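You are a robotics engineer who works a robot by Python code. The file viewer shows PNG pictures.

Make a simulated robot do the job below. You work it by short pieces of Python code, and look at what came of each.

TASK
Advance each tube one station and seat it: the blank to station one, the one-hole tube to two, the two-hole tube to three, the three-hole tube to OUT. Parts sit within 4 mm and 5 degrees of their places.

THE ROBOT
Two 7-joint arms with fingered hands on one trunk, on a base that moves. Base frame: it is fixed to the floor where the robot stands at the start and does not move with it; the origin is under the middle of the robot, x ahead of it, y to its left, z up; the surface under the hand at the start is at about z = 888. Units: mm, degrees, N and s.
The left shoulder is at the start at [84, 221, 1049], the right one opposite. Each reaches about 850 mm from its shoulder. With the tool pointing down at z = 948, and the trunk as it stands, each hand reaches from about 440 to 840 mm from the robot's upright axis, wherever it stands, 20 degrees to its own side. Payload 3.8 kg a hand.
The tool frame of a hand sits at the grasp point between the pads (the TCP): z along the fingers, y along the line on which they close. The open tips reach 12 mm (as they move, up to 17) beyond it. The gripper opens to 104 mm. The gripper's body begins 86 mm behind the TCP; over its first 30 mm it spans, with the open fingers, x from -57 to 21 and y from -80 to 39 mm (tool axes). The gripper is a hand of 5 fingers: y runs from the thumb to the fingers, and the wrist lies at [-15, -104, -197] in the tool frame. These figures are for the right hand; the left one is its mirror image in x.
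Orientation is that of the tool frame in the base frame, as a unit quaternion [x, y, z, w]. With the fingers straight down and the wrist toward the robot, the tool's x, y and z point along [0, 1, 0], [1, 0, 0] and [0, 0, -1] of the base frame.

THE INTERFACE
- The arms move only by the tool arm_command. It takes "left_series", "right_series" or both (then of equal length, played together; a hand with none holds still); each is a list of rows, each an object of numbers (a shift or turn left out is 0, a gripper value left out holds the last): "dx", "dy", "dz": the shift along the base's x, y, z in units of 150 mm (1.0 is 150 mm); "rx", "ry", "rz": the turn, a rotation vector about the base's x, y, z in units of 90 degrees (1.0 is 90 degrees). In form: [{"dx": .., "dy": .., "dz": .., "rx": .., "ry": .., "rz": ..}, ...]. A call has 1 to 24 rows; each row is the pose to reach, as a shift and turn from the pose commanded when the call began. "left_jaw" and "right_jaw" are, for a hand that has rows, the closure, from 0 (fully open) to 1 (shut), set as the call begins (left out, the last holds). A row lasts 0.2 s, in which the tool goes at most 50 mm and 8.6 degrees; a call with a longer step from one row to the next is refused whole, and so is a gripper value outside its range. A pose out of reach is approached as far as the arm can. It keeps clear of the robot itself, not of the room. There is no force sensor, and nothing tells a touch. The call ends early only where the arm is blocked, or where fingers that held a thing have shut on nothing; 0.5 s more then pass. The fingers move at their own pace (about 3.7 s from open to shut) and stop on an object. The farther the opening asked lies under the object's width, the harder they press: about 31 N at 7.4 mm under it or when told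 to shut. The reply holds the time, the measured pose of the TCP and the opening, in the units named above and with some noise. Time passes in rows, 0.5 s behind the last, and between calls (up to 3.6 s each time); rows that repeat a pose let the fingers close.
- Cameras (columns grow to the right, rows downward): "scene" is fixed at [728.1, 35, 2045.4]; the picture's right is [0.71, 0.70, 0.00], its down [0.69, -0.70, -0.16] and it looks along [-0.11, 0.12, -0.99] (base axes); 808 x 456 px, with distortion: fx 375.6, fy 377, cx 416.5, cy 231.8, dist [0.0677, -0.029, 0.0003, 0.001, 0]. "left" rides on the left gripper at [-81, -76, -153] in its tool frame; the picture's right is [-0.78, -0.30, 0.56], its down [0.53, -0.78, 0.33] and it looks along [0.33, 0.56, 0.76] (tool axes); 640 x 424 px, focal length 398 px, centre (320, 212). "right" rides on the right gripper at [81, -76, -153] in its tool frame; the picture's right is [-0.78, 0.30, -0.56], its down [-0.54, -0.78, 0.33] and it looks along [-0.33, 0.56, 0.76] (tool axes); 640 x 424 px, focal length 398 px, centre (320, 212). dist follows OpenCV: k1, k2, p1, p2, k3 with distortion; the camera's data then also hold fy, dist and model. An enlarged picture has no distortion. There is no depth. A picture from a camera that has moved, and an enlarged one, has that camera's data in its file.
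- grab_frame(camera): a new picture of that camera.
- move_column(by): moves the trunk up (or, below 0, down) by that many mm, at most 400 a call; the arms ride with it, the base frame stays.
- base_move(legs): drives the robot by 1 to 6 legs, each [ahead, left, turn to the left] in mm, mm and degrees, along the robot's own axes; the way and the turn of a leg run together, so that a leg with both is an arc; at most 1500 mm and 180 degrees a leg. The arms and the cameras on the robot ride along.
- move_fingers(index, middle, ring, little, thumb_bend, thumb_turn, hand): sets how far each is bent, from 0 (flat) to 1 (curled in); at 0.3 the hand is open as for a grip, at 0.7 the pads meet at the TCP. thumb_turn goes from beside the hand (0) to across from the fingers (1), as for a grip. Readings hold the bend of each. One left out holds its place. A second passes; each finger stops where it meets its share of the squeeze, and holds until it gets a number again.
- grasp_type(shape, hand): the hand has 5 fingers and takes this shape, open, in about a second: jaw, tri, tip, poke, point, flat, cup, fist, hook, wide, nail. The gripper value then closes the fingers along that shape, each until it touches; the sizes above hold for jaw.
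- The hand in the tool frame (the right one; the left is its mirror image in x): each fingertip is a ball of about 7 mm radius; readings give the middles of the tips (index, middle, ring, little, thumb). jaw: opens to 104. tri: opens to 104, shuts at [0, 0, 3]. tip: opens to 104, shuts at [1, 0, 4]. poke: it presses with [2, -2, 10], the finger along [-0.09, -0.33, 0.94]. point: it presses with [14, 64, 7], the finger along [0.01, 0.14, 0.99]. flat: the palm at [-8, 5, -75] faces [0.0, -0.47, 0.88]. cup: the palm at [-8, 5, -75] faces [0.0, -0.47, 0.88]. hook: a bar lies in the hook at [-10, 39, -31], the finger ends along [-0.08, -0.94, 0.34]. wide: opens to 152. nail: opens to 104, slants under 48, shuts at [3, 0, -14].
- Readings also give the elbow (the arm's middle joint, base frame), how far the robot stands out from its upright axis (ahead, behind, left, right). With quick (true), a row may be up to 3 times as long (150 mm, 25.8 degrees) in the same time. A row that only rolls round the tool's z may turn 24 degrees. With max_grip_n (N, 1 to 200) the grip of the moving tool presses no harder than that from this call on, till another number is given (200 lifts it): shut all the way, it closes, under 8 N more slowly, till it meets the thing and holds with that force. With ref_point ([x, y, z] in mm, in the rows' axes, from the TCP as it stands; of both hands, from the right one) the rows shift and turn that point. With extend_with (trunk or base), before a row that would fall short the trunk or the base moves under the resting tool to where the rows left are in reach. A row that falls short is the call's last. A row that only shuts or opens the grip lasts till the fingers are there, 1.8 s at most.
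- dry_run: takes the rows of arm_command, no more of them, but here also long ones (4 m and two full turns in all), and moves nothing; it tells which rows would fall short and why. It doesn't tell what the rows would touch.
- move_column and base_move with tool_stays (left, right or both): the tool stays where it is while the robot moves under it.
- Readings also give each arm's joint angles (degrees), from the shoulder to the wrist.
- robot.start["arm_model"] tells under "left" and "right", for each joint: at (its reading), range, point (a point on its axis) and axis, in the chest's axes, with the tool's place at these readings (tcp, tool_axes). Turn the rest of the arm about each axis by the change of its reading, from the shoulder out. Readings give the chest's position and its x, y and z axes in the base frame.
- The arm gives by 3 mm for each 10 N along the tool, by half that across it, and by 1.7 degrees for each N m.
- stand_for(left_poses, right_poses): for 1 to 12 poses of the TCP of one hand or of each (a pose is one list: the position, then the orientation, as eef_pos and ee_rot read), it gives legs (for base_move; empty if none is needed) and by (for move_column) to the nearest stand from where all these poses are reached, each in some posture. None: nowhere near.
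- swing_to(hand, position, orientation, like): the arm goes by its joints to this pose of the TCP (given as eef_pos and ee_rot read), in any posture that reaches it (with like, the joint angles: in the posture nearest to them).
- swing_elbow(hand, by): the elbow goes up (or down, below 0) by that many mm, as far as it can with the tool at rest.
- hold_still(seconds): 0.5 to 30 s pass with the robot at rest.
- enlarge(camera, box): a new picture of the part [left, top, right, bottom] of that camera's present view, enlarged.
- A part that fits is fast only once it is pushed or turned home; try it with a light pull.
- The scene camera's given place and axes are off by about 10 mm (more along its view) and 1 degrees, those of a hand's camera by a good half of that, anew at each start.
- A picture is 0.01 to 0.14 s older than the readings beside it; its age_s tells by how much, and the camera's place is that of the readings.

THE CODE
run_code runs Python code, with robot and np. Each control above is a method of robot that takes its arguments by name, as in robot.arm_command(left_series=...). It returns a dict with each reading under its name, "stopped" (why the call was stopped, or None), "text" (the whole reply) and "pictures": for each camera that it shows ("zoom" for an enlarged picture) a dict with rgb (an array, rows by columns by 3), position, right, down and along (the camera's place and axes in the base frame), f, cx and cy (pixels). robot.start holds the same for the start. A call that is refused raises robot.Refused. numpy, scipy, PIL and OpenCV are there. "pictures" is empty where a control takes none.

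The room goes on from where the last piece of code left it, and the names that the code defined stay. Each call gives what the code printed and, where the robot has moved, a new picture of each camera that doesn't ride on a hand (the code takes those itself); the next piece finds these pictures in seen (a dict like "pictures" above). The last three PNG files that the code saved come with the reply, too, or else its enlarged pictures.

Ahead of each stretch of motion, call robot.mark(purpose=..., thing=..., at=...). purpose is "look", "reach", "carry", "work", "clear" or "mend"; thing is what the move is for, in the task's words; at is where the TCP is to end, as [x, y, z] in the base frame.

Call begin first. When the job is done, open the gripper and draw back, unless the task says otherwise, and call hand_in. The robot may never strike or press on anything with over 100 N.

Request:
begin()

```text
The code runs in /workdir/runs/start0.
time: 0.0
left_eef_pos: [365.5, 391.3, 1148.3]
left_ee_rot: [0.707, 0.707, 0.0, 0.0]
left_gripper_width: 103.5
left_shape: jaw
left_bend: [0.3, 0.3, 0.3, 0.3, 0.3, 0.97]
left_fingertips: [[-5.4, 58.5, 3.3], [10.2, 58.8, 4.4], [27.8, 59.6, 0.1], [43.0, 57.1, -19.1], [0.2, -58.7, 2.1]]
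left_joint angles: [36.8, 91.3, 37.0, 113.3, 100.2, -109.4, 25.6]
left_elbow: [96.4, 511.3, 1081.5]
right_eef_pos: [471.3, -18.4, 1168.9]
right_ee_rot: [0.707, 0.707, -0.001, 0.0]
right_gripper_width: 103.7
right_shape: jaw
right_bend: [0.3, 0.3, 0.3, 0.3, 0.3, 0.97]
right_fingertips: [[5.6, 58.3, 3.4], [-11.0, 58.5, 4.3], [-28.0, 59.0, -0.1], [-42.1, 57.1, -18.9], [-0.2, -59.6, 2.0]]
right_joint angles: [129.2, 20.7, -60.8, 94.4, -101.2, 114.9, -111.9]
right_elbow: [335.0, -298.2, 1179.6]
trunk travel left (down, up): [-139.0, 317.0]
robot x, y, heading: [-5.2, -2.7, 0.0]
stands out: [547.0, 316.0, 576.0, 374.0]
chest position: [44.4, 1.0, 1058.6]
chest axes: [[0.9656, 0.0, -0.2602], [0.0, 1.0, -0.0001], [0.2602, 0.0001, 0.9656]]
at 0 s; pictures: scene
```

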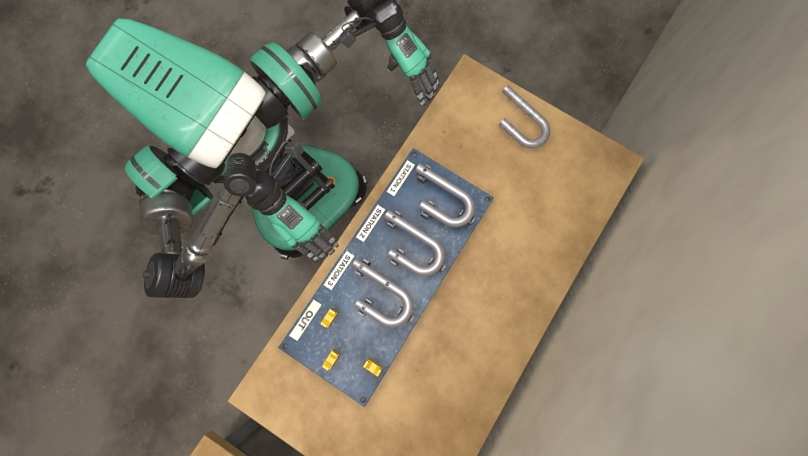

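```python
print(robot.start.keys())
print(robot.start['arm_model'])
p=robot.start['pictures']['scene']
print({k:v for k,v in p.items() if k!='rgb'})
z1=robot.enlarge(camera='scene',box=[270,130,510,420])
z2=robot.enlarge(camera='scene',box=[290,270,410,390])
z3=robot.enlarge(camera='scene',box=[470,70,580,160])
print(z1['text'])
print({k:v for k,v in z1['pictures']['zoom'].items() if k!='rgb'})
```

```text
dict_keys(['stopped', 'text', 'time', 'left_eef_pos', 'left_ee_rot', 'left_gripper_width', 'left_shape', 'left_bend', 'left_fingertips', 'left_joint angles', 'left_elbow', 'right_eef_pos', 'right_ee_rot', 'right_gripper_width', 'right_shape', 'right_bend', 'right_fingertips', 'right_joint angles', 'right_elbow', 'trunk travel left (down, up)', 'robot x, y, heading', 'stands out', 'chest position', 'chest axes', 'pictures', 'arm_model'])
{'left': {'at': [36.85, 91.28, 37.02, 113.32, 100.19, -109.41, 25.64], 'range': [[-66.0, 170.0], [-23.0, 147.0], [-147.0, 147.0], [2.0, 144.0], [-164.0, 164.0], [-115.0, 115.0], [-172.0, 172.0]], 'point': [[39.7, 152.0, 0.2], [39.7, 221.0, 0.2], [38.5, 308.6, 1.8], [44.0, 512.5, 33.9], [74.2, 496.7, 137.4], [132.2, 405.7, 332.6], [175.6, 405.6, 298.8]], 'axis': [[0.0, -1.0, -0.0001], [0.8001, 0.0, 0.5999], [0.0134, -0.9997, -0.0179], [0.9606, 0.0178, -0.2774], [-0.2603, 0.4082, -0.875], [-0.2661, -0.9015, -0.3414], [-0.7888, 0.0001, 0.6146]], 'slides': [False, False, False, False, False, False, False], 'tcp': [284.4, 390.6, 169.3], 'tool_axes': [[0.0001, 1.0, 0.0], [0.9656, -0.0001, 0.2601], [0.2601, 0.0, -0.9656]]}, 'right': {'at': [129.2, 20.72, -60.81, 94.39, -101.21, 114.93, -111.94], 'range': [[-66.0, 170.0], [-23.0, 147.0], [-147.0, 147.0], [2.0, 144.0], [-164.0, 164.0], [-115.0, 115.0], [-172.0, 172.0]], 'point': [[39.7, -152.2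, 0.2], [39.7, -221.2, 0.2], [103.2, -252.2, 52.0], [249.2, -300.4, 189.8], [257.4, -220.7, 263.8], [229.7, -33.1, 381.2], [273.1, -33.1, 347.4]], 'axis': [[0.0, -1.0, -0.0001], [0.6322, 0.0001, -0.7748], [0.7247, -0.3538, 0.5913], [-0.6856, -0.4563, 0.5672], [-0.1243, 0.8412, 0.5263], [-0.5703, 0.3735, -0.7316], [0.7888, 0.0001, -0.6147]], 'slides': [False, False, False, False, False, False, False], 'tcp': [381.8, -18.1, 217.9], 'tool_axes': [[-0.0002, 1.0, 0.0], [0.9656, 0.0002, 0.26], [0.26, 0.0001, -0.9656]]}}
{'position': array([ 728.1,   35. , 2045.4]), 'right': array([0.7132, 0.7009, 0.    ]), 'down': array([ 0.6916, -0.7038, -0.1624]), 'along': array([-0.1138,  0.1158, -0.9867]), 'f': 375.6, 'cx': 416.5, 'cy': 231.8, 'fy': 377.0, 'dist': array([ 0.0677, -0.029 ,  0.0003,  0.001 ,  0.    ]), 'model': 'radial', 'age_s': 0.046}
1.59 times; it has an f, cx and cy of its own
{'position': array([ 728.1,   35. , 2045.4]), 'right': array([0.7132, 0.7009, 0.    ]), 'down': array([ 0.6916, -0.7038, -0.1624]), 'along': array([-0.1138,  0.1158, -0.9867]), 'f': 598.8, 'cx': 445.5, 'cy': 160.8, 'age_s': 0.046}
at 0 s; pictures: 002_zoom.png, 003_zoom.png, 004_zoom.png
```

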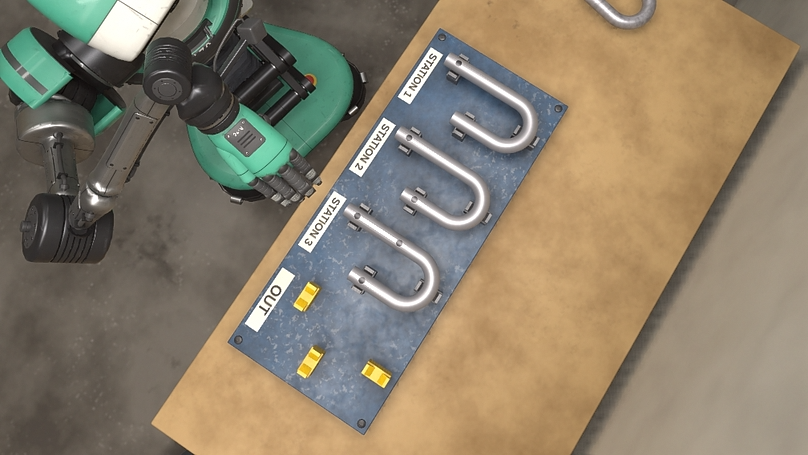

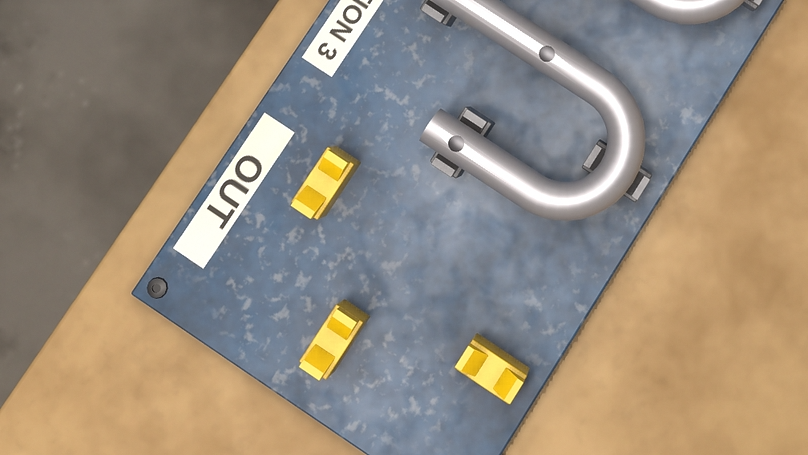

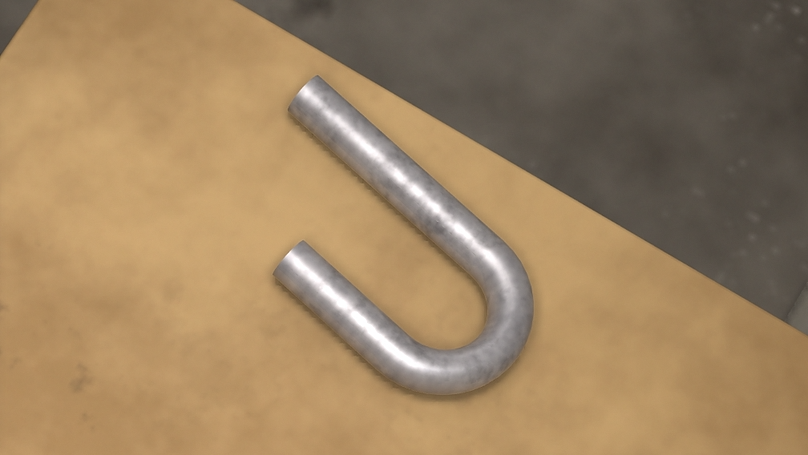

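```python
from PIL import Image
import cv2
def save(p,name):
    Image.fromarray(p['rgb'] if isinstance(p,dict) else p).save(name)
Z={}
def zoom(cam,box,name=None):
    r=robot.enlarge(camera=cam,box=box); p=r['pictures']['zoom']
    if name: Z[name]=p; save(p,name+'.png')
    return p
def cbox(cx,cy,w=135): 
    h=w*456/808
    return [cx-w/2,cy-h/2,cx+w/2,cy+h/2]
Z['out']=zoom('scene',cbox(350,342,140)); Z['blank']=zoom('scene',cbox(525,117,135))
zoom('scene',cbox(385,293,140),'s3');zoom('scene',cbox(416,243,140),'s2');zoom('scene',cbox(447,196,140),'s1')
```

```text
at 0 s; pictures: s3.png, s2.png, s1.png
```

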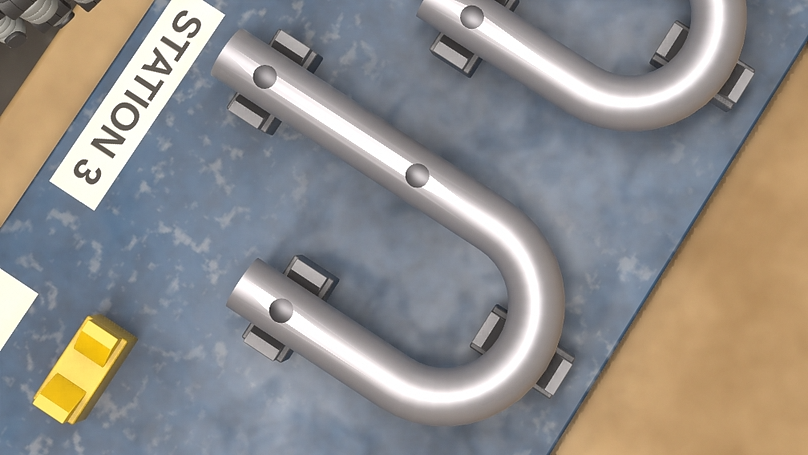

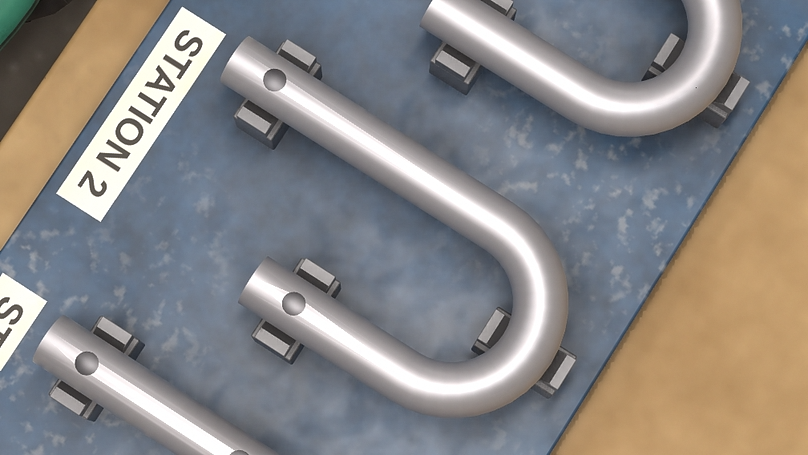

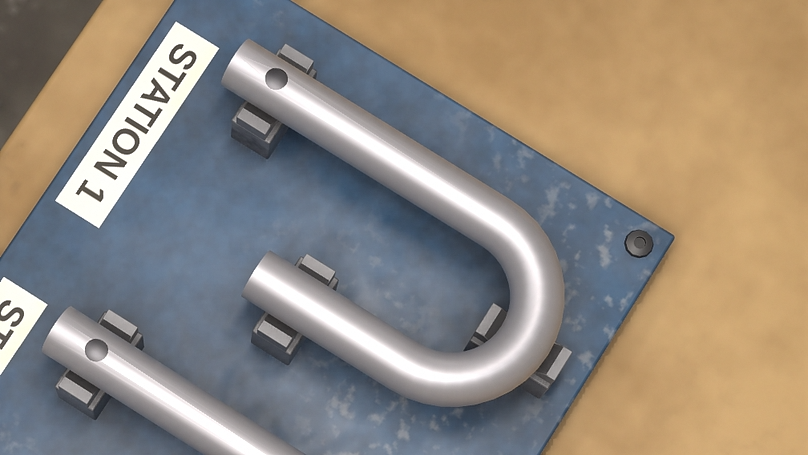

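```python
L0=robot.grab_frame(camera='left')['pictures']['left'];R0=robot.grab_frame(camera='right')['pictures']['right']
save(L0,'L0.png');save(R0,'R0.png');save(Z['out'],'out.png')
print({k:v for k,v in L0.items() if k!='rgb'});print({k:v for k,v in R0.items() if k!='rgb'})
```

```text
{'position': array([ 287.9,  309.9, 1301.3]), 'right': array([-0.2947, -0.7763, -0.5572]), 'down': array([-0.7771,  0.5341, -0.3329]), 'along': array([ 0.5561,  0.3348, -0.7607]), 'f': 397.8, 'cx': 320.0, 'cy': 212.0, 'age_s': 0.04}
{'position': array([ 395.2,   63.7, 1323. ]), 'right': array([ 0.2967, -0.7766,  0.5557]), 'down': array([-0.7771, -0.5346, -0.3321]), 'along': array([ 0.555 , -0.3332, -0.7621]), 'f': 397.8, 'cx': 320.0, 'cy': 212.0, 'age_s': 0.019}
at 0 s; pictures: L0.png, R0.png, out.png
```

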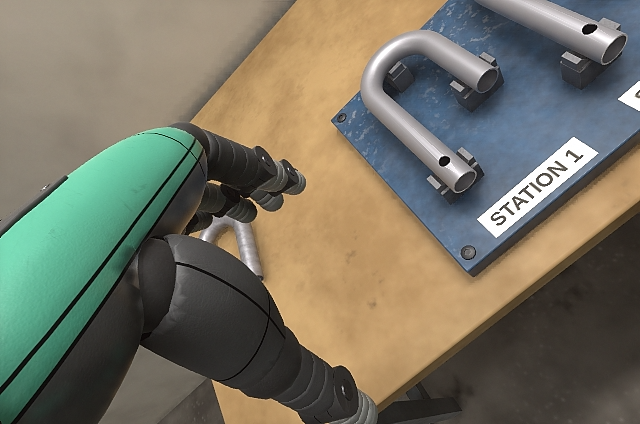

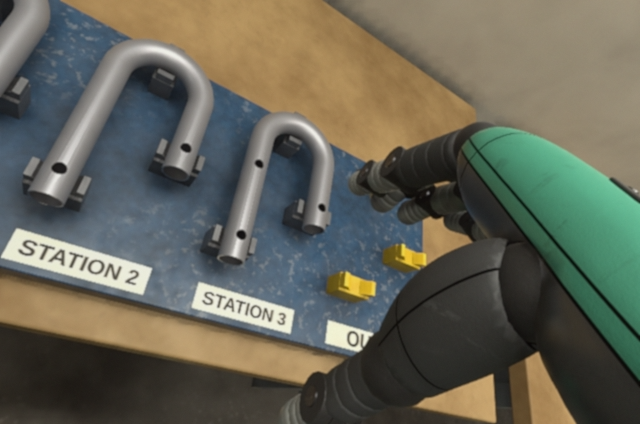

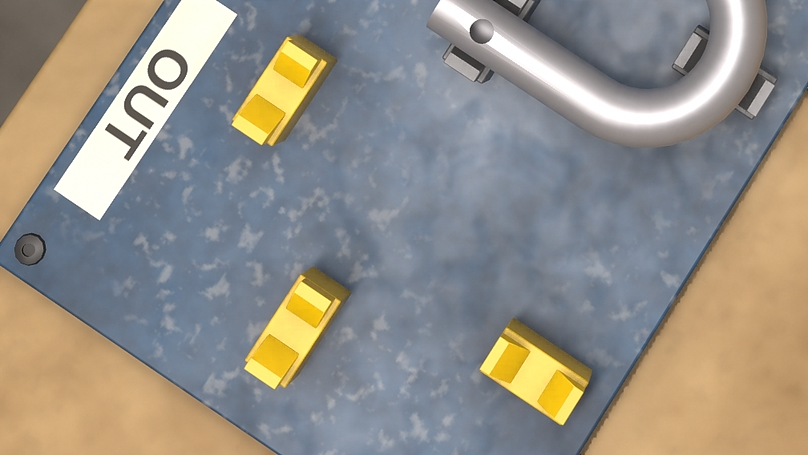

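```python
zoom('right',[180,100,460,310],'Rz3');zoom('right',[0,20,290,230],'Rz2');zoom('left',[320,10,640,290],'Lz1')
for k in ['Rz3','Rz2','Lz1']: print({a:b for a,b in Z[k].items() if a!='rgb'},Z[k]['rgb'].shape)
```

```text
{'position': array([ 395.2,   63.7, 1323. ]), 'right': array([ 0.2967, -0.7766,  0.5557]), 'down': array([-0.7771, -0.5346, -0.3321]), 'along': array([ 0.555 , -0.3332, -0.7621]), 'f': 803.2, 'cx': 320.0, 'cy': 226.1, 'age_s': 0.019} (424, 640, 3)
{'position': array([ 395.2,   63.7, 1323. ]), 'right': array([ 0.2967, -0.7766,  0.5557]), 'down': array([-0.7771, -0.5346, -0.3321]), 'along': array([ 0.555 , -0.3332, -0.7621]), 'f': 803.2, 'cx': 646.1, 'cy': 387.7, 'age_s': 0.019} (424, 640, 3)
{'position': array([ 287.9,  309.9, 1301.3]), 'right': array([-0.2947, -0.7763, -0.5572]), 'down': array([-0.7771,  0.5341, -0.3329]), 'along': array([ 0.5561,  0.3348, -0.7607]), 'f': 602.4, 'cx': 155.4, 'cy': 305.9, 'age_s': 0.04} (424, 640, 3)
at 0 s; pictures: Rz3.png, Rz2.png, Lz1.png
```

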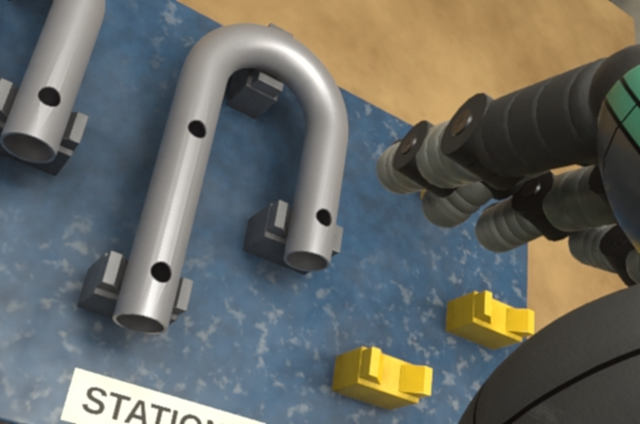

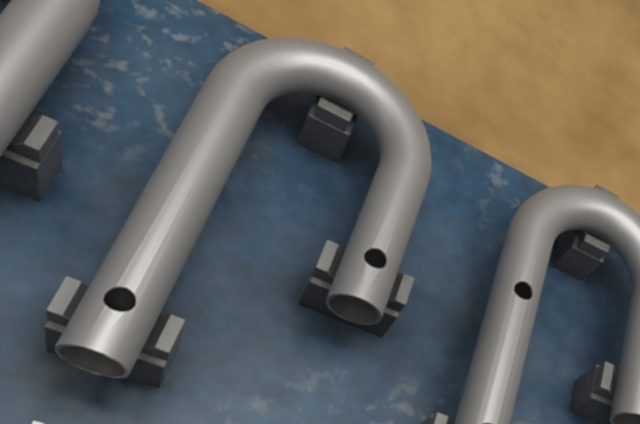

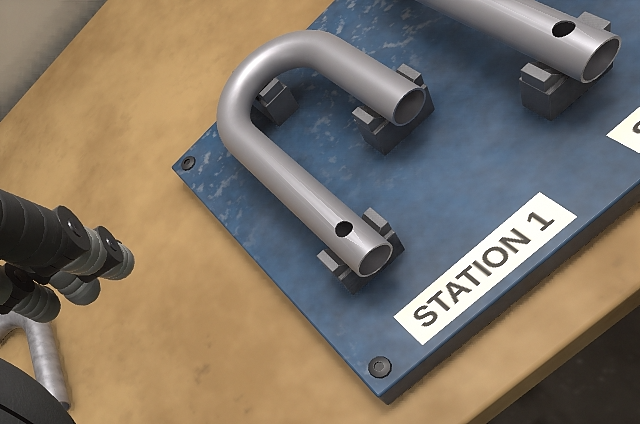

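```python
def ray(p,uv):
    d=np.array(p['along'])+(uv[0]-p['cx'])/p['f']*np.array(p['right'])+(uv[1]-p['cy'])/p.get('fy',p['f'])*np.array(p['down'])
    return np.array(p['position'],float),d/np.linalg.norm(d)
def onz(p,uv,z):
    o,d=ray(p,uv); return o+d*(z-o[2])/d[2]
def tri(obs):
    A=np.zeros((3,3));b=np.zeros(3);rs=[ray(Z[k] if isinstance(k,str) else k,uv) for k,uv in obs]
    for o,d in rs:
        M=np.eye(3)-np.outer(d,d);A+=M;b+=M@o
    x=np.linalg.solve(A,b)
    return x,[round(float(np.linalg.norm(np.cross(x-o,d))),1) for o,d in rs]
def proj(p,X):
    X=np.atleast_2d(X)-p['position'];z=X@p['along']
    return np.stack([p['cx']+p['f']*(X@p['right'])/z,p['cy']+p.get('fy',p['f'])*(X@p['down'])/z],-1)
np.set_printoptions(precision=2,suppress=True,linewidth=160)
OBS={'H3a':[('s3',(264,76)),('Rz3',(161,271))],'H3c':[('s3',(417,175)),('Rz3',(197,128))],'H3b':[('s3',(281,310)),('Rz3',(323,217))],
'H2a':[('s2',(274,79)),('Rz2',(119,298)),('Lz1',(563,28))],'H2b':[('s2',(293.5,303)),('Rz2',(375,258))],'H1a':[('s1',(276.5,78)),('Lz1',(344,229))],
'L1a':[('s1',(176,22)),('Lz1',(394,316))],'L1b':[('s1',(219,48)),('Lz1',(394,316))],
'scrFL':[('s1',(639,243)),('Lz1',(188,162))],'cornFL':[('s1',(675,236)),('Lz1',(172,166))]}
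for k,v in OBS.items(): print(k,*tri(v))
print(tri(OBS['H2a'][1:]))
```

```text
H3a [564.65 -17.6  988.54] [2.7, 2.7]
H3c [650.41  -0.61 982.18] [1.4, 1.4]
H3b [650.4  -89.64 980.09] [3.7, 3.7]
H2a [534.47 148.38 962.87] [10.0, 10.6, 10.5]
H2b [614.71  70.3  984.14] [0.8, 0.8]
H1a [493.21 314.34 973.16] [4.4, 4.4]
L1a [432.63 311.04 956.67] [12.1, 12.1]
L1b [448.98 318.46 923.71] [5.6, 5.6]
scrFL [681.81 397.44 914.38] [2.3, 2.3]
cornFL [692.78 413.7  912.36] [1.6, 1.6]
(array([553.97, 147.57, 935.51]), [0.2, 0.2])
at 0 s; pictures: none, as the robot has not moved
```

```python
import time,pickle
def mosaic(cam,box,mag,name=None):
    W,H,f,cx,cy=(808,456,375.6,416.5,231.8) if cam=='scene' else (640,424,397.8,320,212)
    F=f*mag; tw,th=W/mag,H/mag
    x0,y0,x1,y1=box
    ow,oh=int((x1-x0)*mag),int((y1-y0)*mag)
    CX,CY=(cx-x0)*mag,(cy-y0)*mag
    ov=8 if cam=='scene' else 0
    nx=max(1,int(np.ceil((x1-x0-ov)/(tw-ov)-1e-6)));ny=max(1,int(np.ceil((y1-y0-ov)/(th-ov)-1e-6)))
    acc=np.zeros((oh,ow,3));wt=np.zeros((oh,ow))
    for a in np.linspace(x0,x1-tw,nx):
        for b in np.linspace(y0,y1-th,ny):
            r=robot.enlarge(camera=cam,box=[float(max(a,0)),float(max(b,0)),float(min(a+tw,W)),float(min(b+th,H))]);p=r['pictures']['zoom']
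            s=F/p['f'];M=np.array([[s,0,CX-s*p['cx']+0.5*s-0.5],[0,s,CY-s*p['cy']+0.5*s-0.5]])
            acc+=cv2.warpAffine(p['rgb'].astype(np.float32),M,(ow,oh),flags=cv2.INTER_LINEAR)
            wt+=cv2.warpAffine(np.ones(p['rgb'].shape[:2],np.float32),M,(ow,oh),flags=cv2.INTER_LINEAR)
    out={k:p[k] for k in ['position','right','down','along']}
    out.update(rgb=(acc/np.maximum(wt,1e-3)[...,None]).clip(0,255).astype(np.uint8),f=F,cx=CX-0.5,cy=CY-0.5,cam=cam)
    if name: Z[name]=out
    return out
t=time.time()
mosaic('scene',[265,40,585,420],5,'S0');mosaic('left',[0,0,640,424],3,'L0');mosaic('right',[0,0,640,424],3,'R0')
print(time.time()-t)
for k in ['S0','L0','R0']: save(Z[k],k+'.png');print(Z[k]['rgb'].shape)
```

```text
10.968451261520386
(1900, 1600, 3)
(1272, 1920, 3)
(1272, 1920, 3)
at 0 s; pictures: S0.png, L0.png, R0.png
```

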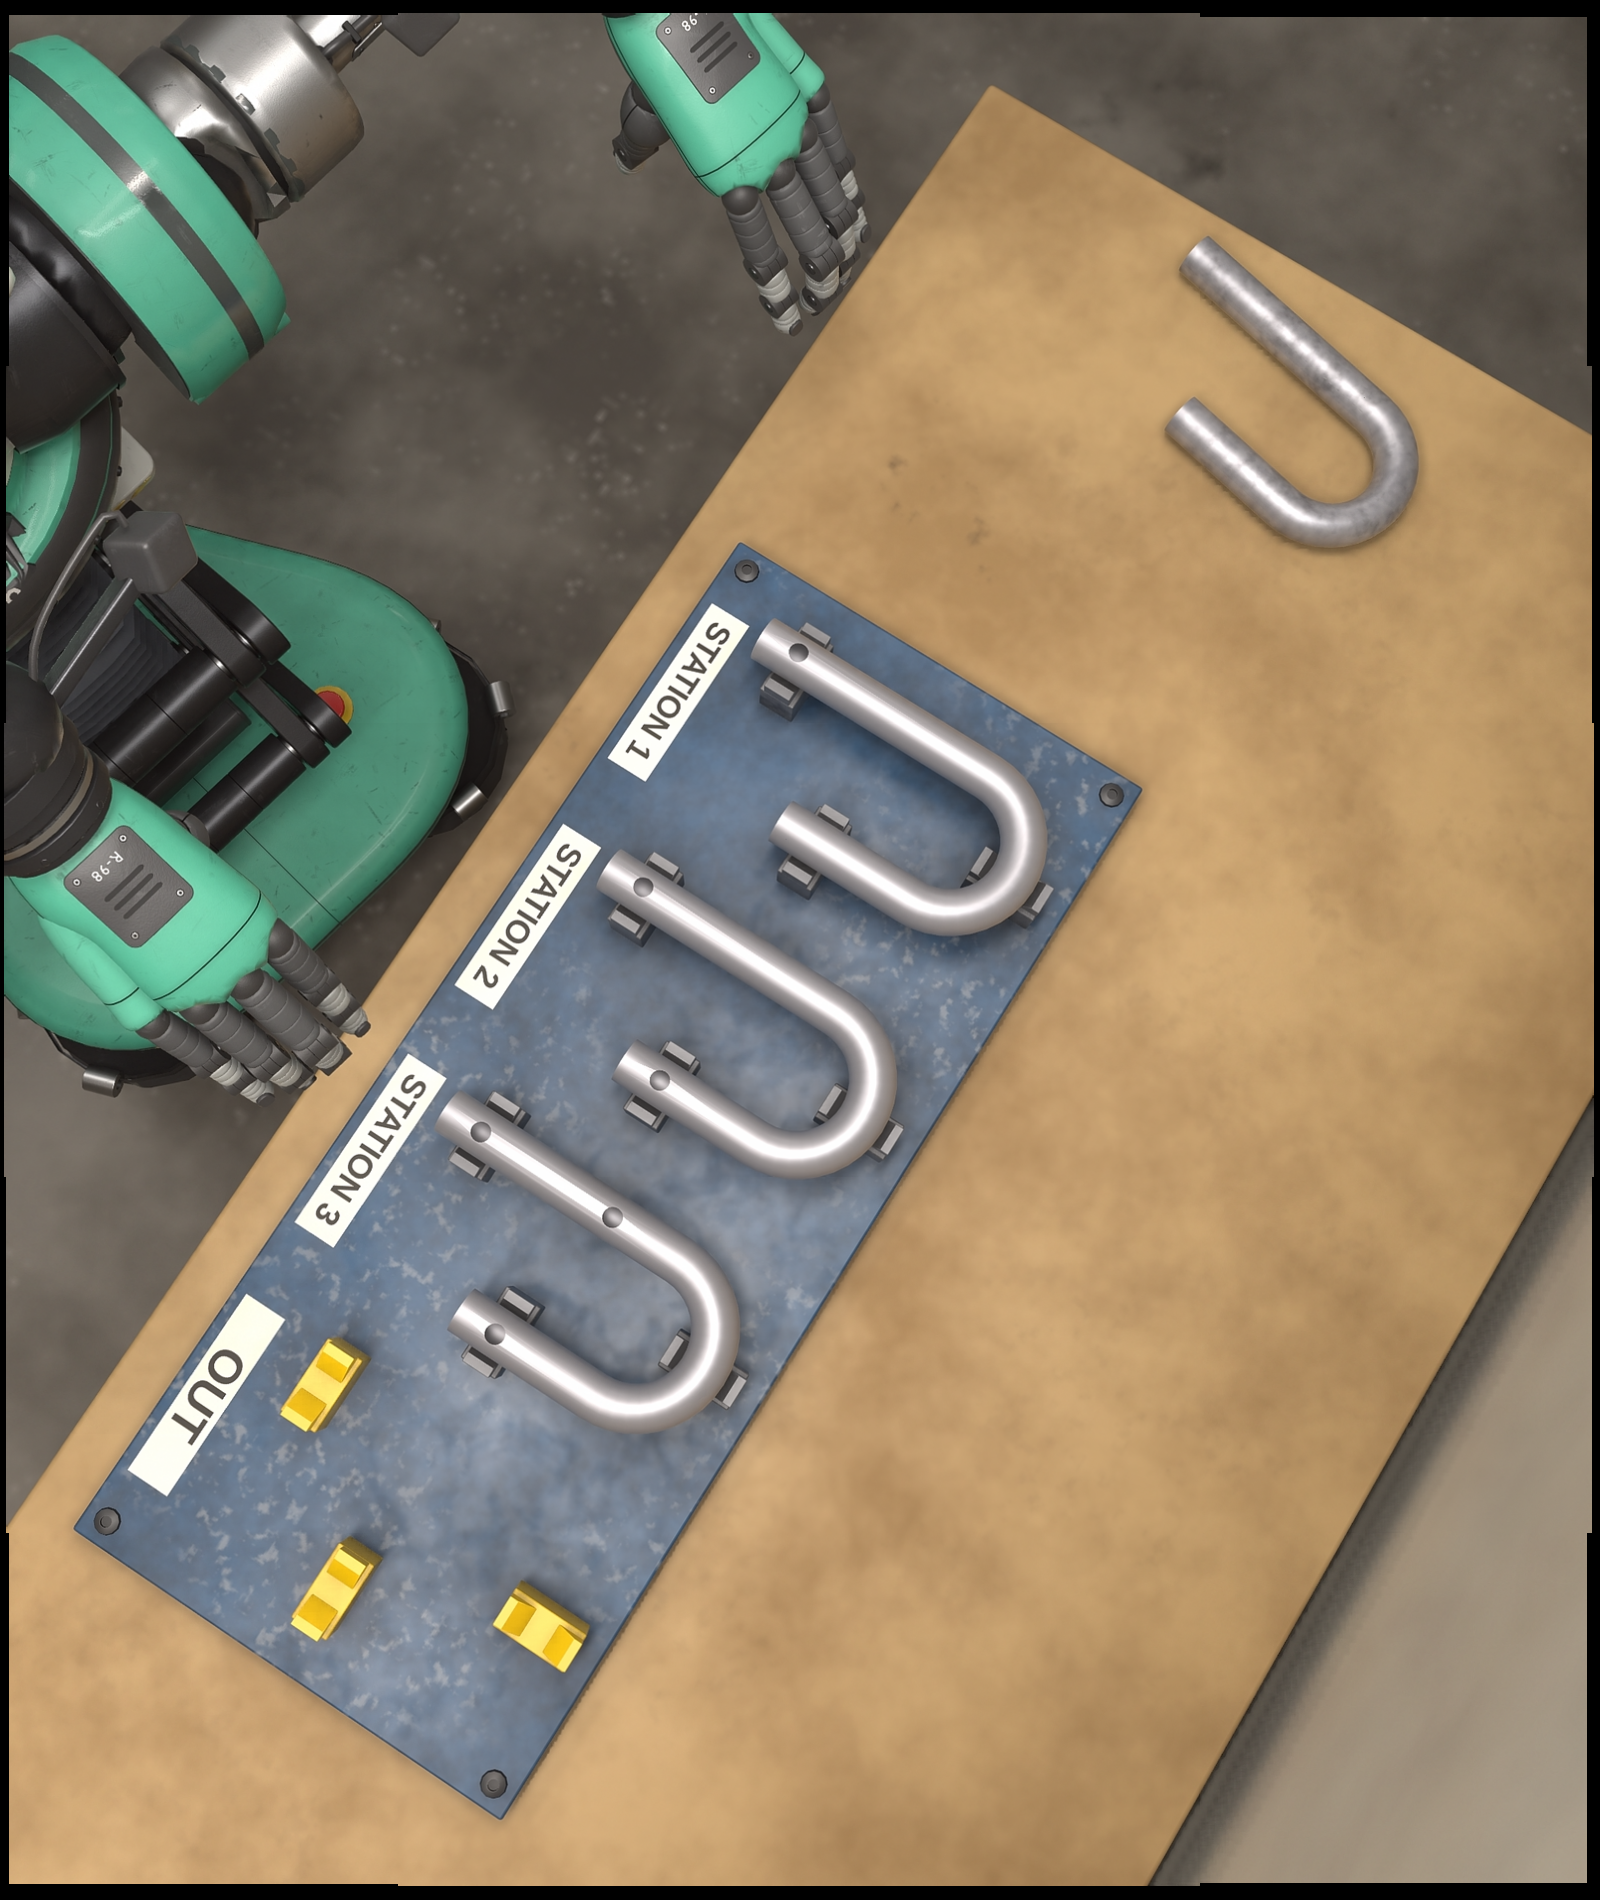

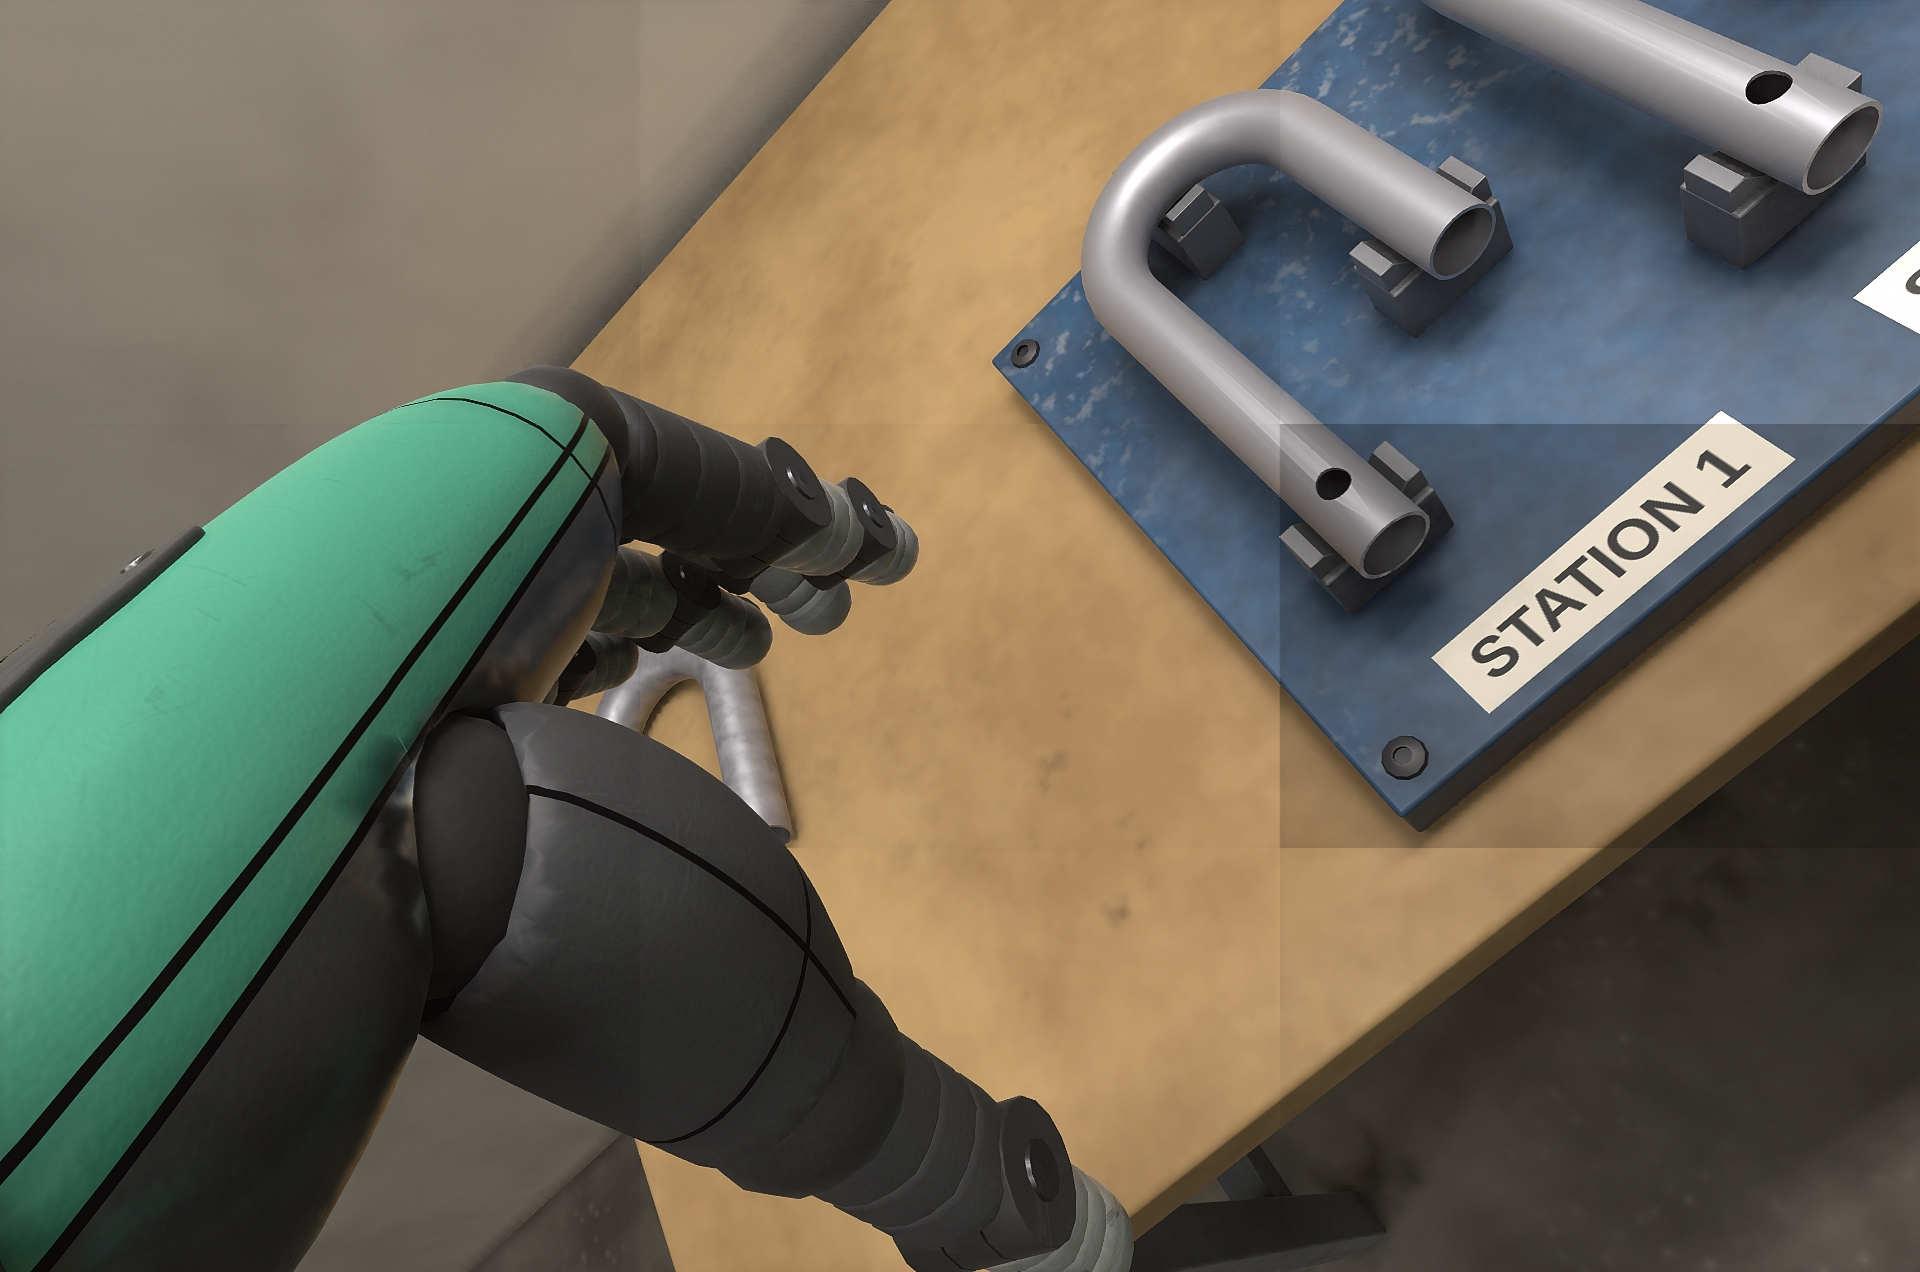

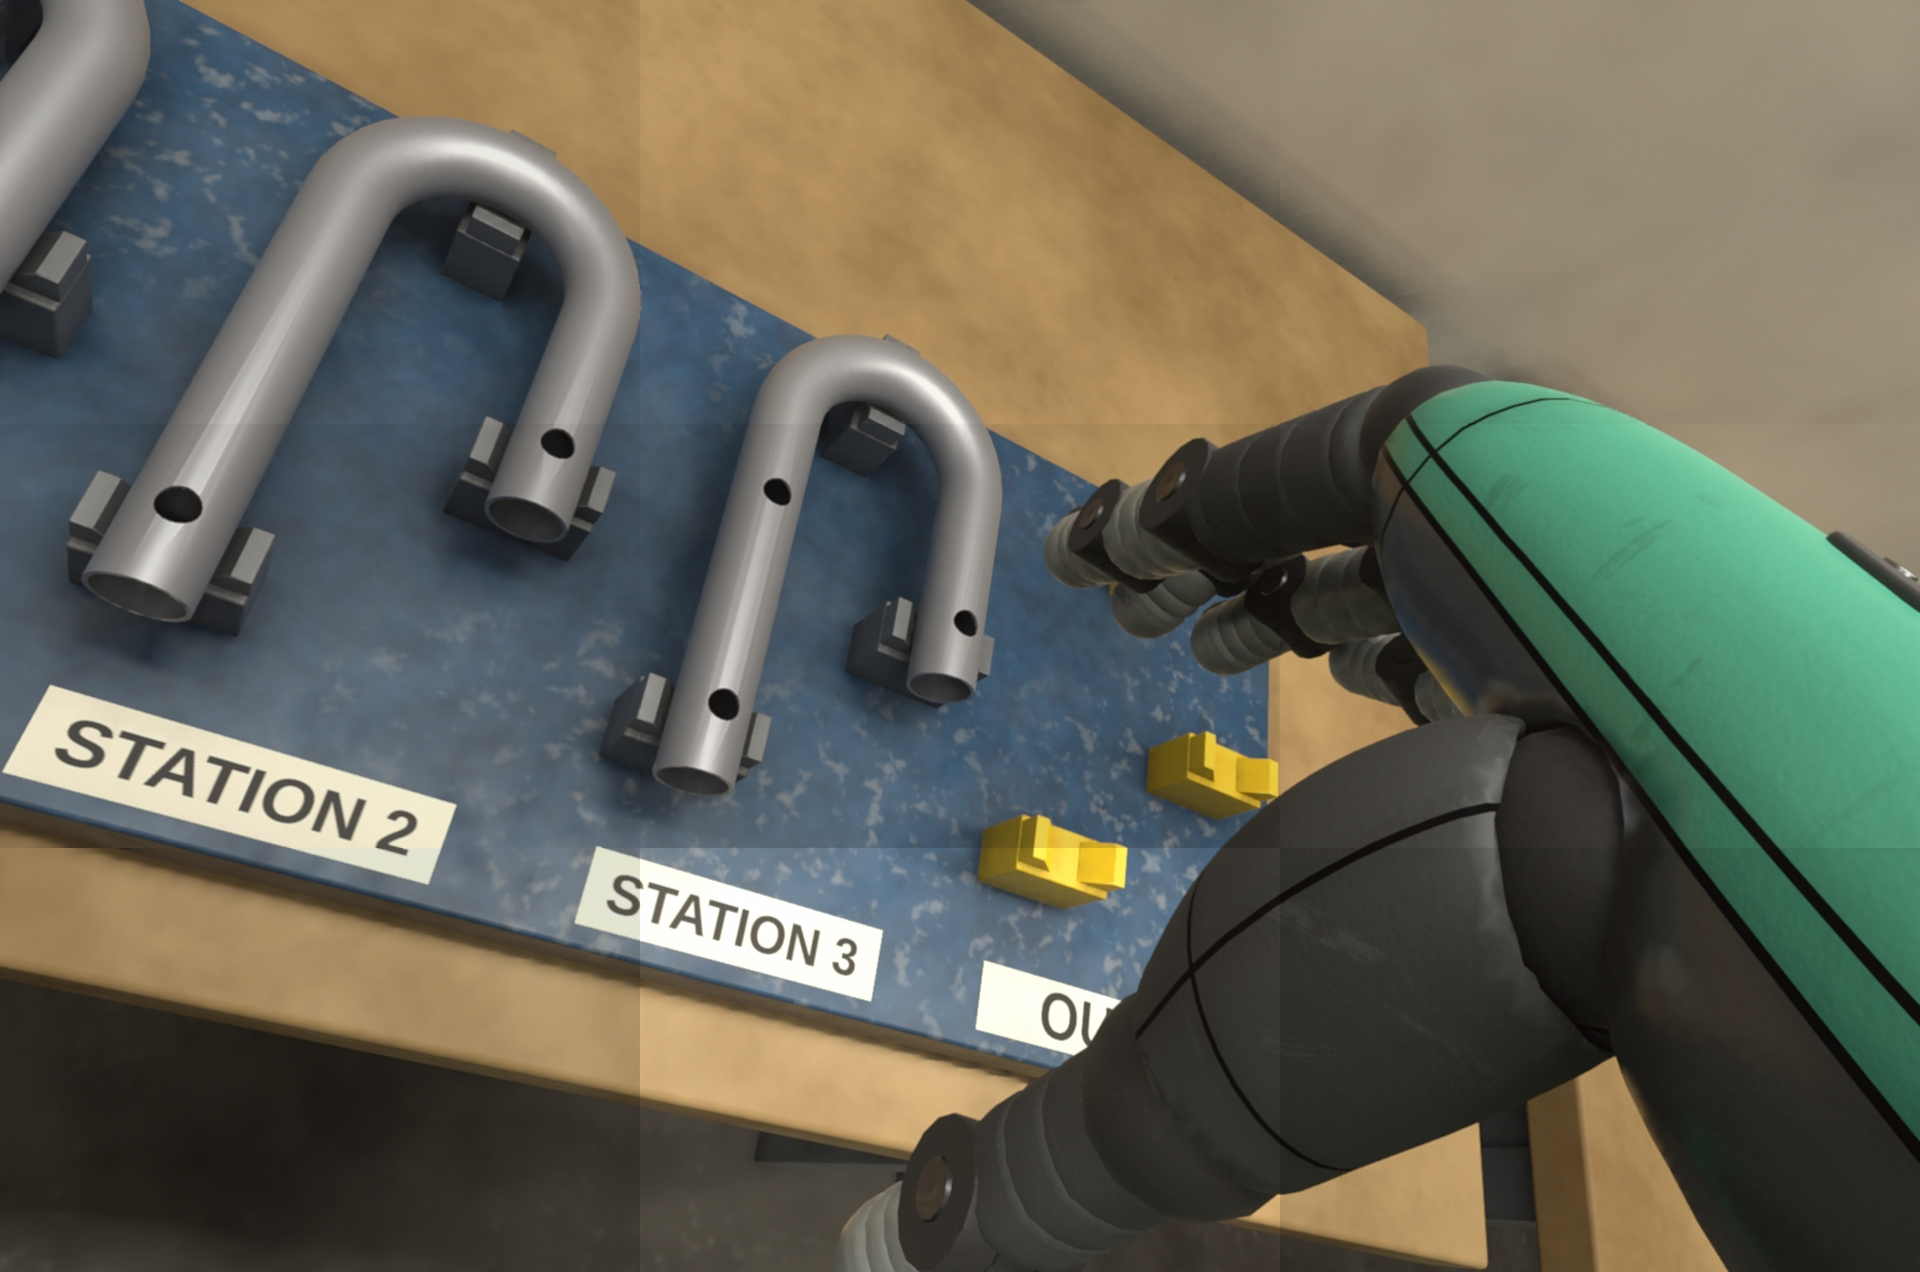

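```python
from scipy.spatial.transform import Rotation as Rot
from scipy.optimize import least_squares
from scipy import ndimage as ndi
st=robot.start
def pose(r,h): return np.array(r[h+'_eef_pos'],float),Rot.from_quat(r[h+'_ee_rot']).as_matrix()
ims=[]
for k,h in [('L0','left'),('R0','right')]:
    P,R=pose(st,h);im=Z[k]['rgb'].copy()
    im=(255*(im/255.)**0.6).astype(np.uint8)
    print(h,'cam in tool',R.T@(Z[k]['position']-P),R.T@Z[k]['right'],R.T@Z[k]['down'],R.T@Z[k]['along'])
    for t in st[h+'_fingertips']:
        X=P+R@np.array(t);uv=proj(Z[k],X)[0];rr=7*Z[k]['f']/((X-Z[k]['position'])@Z[k]['along'])
        print(uv,rr);cv2.circle(im,tuple(int(a) for a in uv),int(rr),(255,0,0),1)
    x0=560 if h=='left' else 960
    ims.append(cv2.resize(im[420:720,x0:x0+400],None,fx=2,fy=2))
save(np.hstack(ims),'a.png')
for i in range(3):
    r=robot.grab_frame(camera='right');print(r.keys() if i==0 else '',r['pictures']['right']['position'],r.get('right_eef_pos'))
```

```text
left cam in tool [ -81.4  -77.6 -153. ] [-0.78 -0.29  0.56] [ 0.53 -0.78  0.33] [0.33 0.56 0.76]
[894.32 564.23] 37.96708610226853
[835.   610.84] 36.922236478575606
[751.87 649.41] 36.428531714927054
[622.6  670.15] 38.24763228942969
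[1093.58 1252.27] 53.613738486793366
right cam in tool [  81.88  -76.32 -154.11] [-0.78  0.3  -0.56] [-0.53 -0.78  0.33] [-0.33  0.56  0.76]
[1023.    574.78] 37.94071645788121
[1086.91  623.95] 36.88368317619407
[1167.82  661.71] 36.46949694139747
[1291.88  677.91] 38.25569565003944
[ 822.21 1272.52] 53.729583440245676
dict_keys(['stopped', 'text', 'taken', 'pictures']) [ 395.2   63.7 1323. ] None
 [ 395.2   63.7 1323. ] None
 [ 395.2   63.7 1323. ] None
at 0 s; pictures: a.png
```

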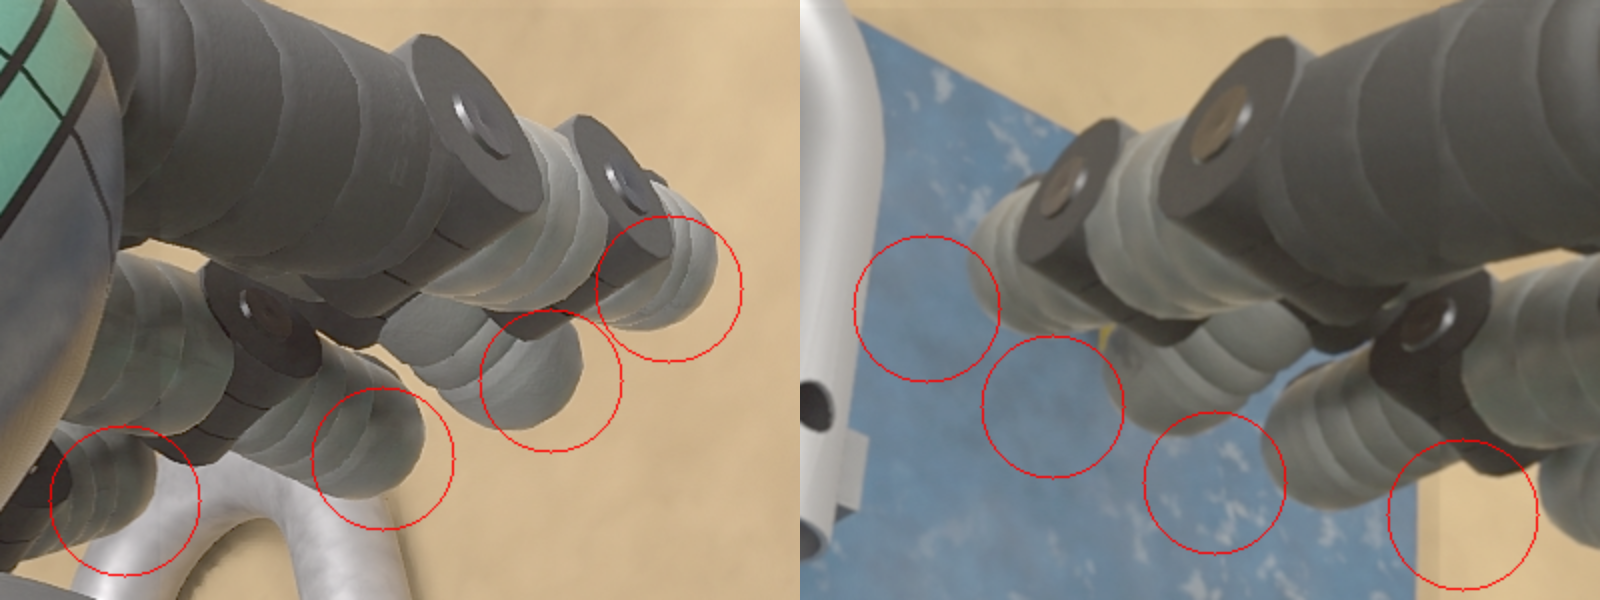

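```python
OB={'S0':{'1BL':(712,604),'1TL':(749,626),'1TR':(645,781),'1BR':(608,758),'2BL':(563,824),'2TL':(601,847),'2TR':(492,1009),'2BR':(455,985),
'3BL':(408,1054),'3TL':(446,1078),'3TR':(333,1247),'3BR':(295,1222),'4BL':(246,1294),'4TL':(285,1320),'4TR':(166,1496),'4BR':(128,1470),
'H1a':(798,652),'H2a':(643,887),'H2b':(659,1079),'H3a':(480,1132),'H3c':(612,1217),'H3b':(494,1334),'sNL':(746,570),'sFL':(1112,794),'sNR':(107,1521),'sFR':(493,1783)},
'L0':{'1TL':(1432,658),'1BL':(1489,713),'1TR':(1721,411),'1BR':(1795,459),'2TL':(1853,298),'H1a':(1333,484),'H2a':(1768,87),'sNL':(1402,755),'sFL':(1023,352)},
'R0':{'2TL':(51,685),'2BL':(2,772),'2TR':(457,804),'2BR':(429,884),'3TL':(597,847),'3BL':(575,924),'3TR':(882,930),'3BR':(871,1001),'4TL':(984,961),'4BL':(976,1029),
'H2a':(178,504),'H2b':(557,443),'H3a':(723,704),'H3c':(777,491),'H3b':(965,622)}}
def sheet(k,obs,r=20,s=4,name='a.png',ncol=9):
    im=cv2.copyMakeBorder(Z[k]['rgb'],r+2,r+2,r+2,r+2,0);T=[]
    for n,uv in obs.items():
        c=cv2.getRectSubPix(im,(2*r+1,2*r+1),(float(uv[0]+r+2),float(uv[1]+r+2)));c=cv2.resize(c,None,fx=s,fy=s,interpolation=cv2.INTER_CUBIC)
        m=c.shape[0]//2;cv2.drawMarker(c,(m,m),(255,0,0),0,14,1);cv2.putText(c,n,(2,12),0,0.45,(0,255,0),1);T.append(c)
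    while len(T)%ncol:T.append(T[0]*0)
    save(np.vstack([np.hstack(T[i:i+ncol]) for i in range(0,len(T),ncol)]),name)
for k in OB: sheet(k,OB[k],r=26 if k!='S0' else 15,s=3 if k!='S0' else 5,name='sh'+k+'.png')
```

```text
at 0 s; pictures: shS0.png, shL0.png, shR0.png
```

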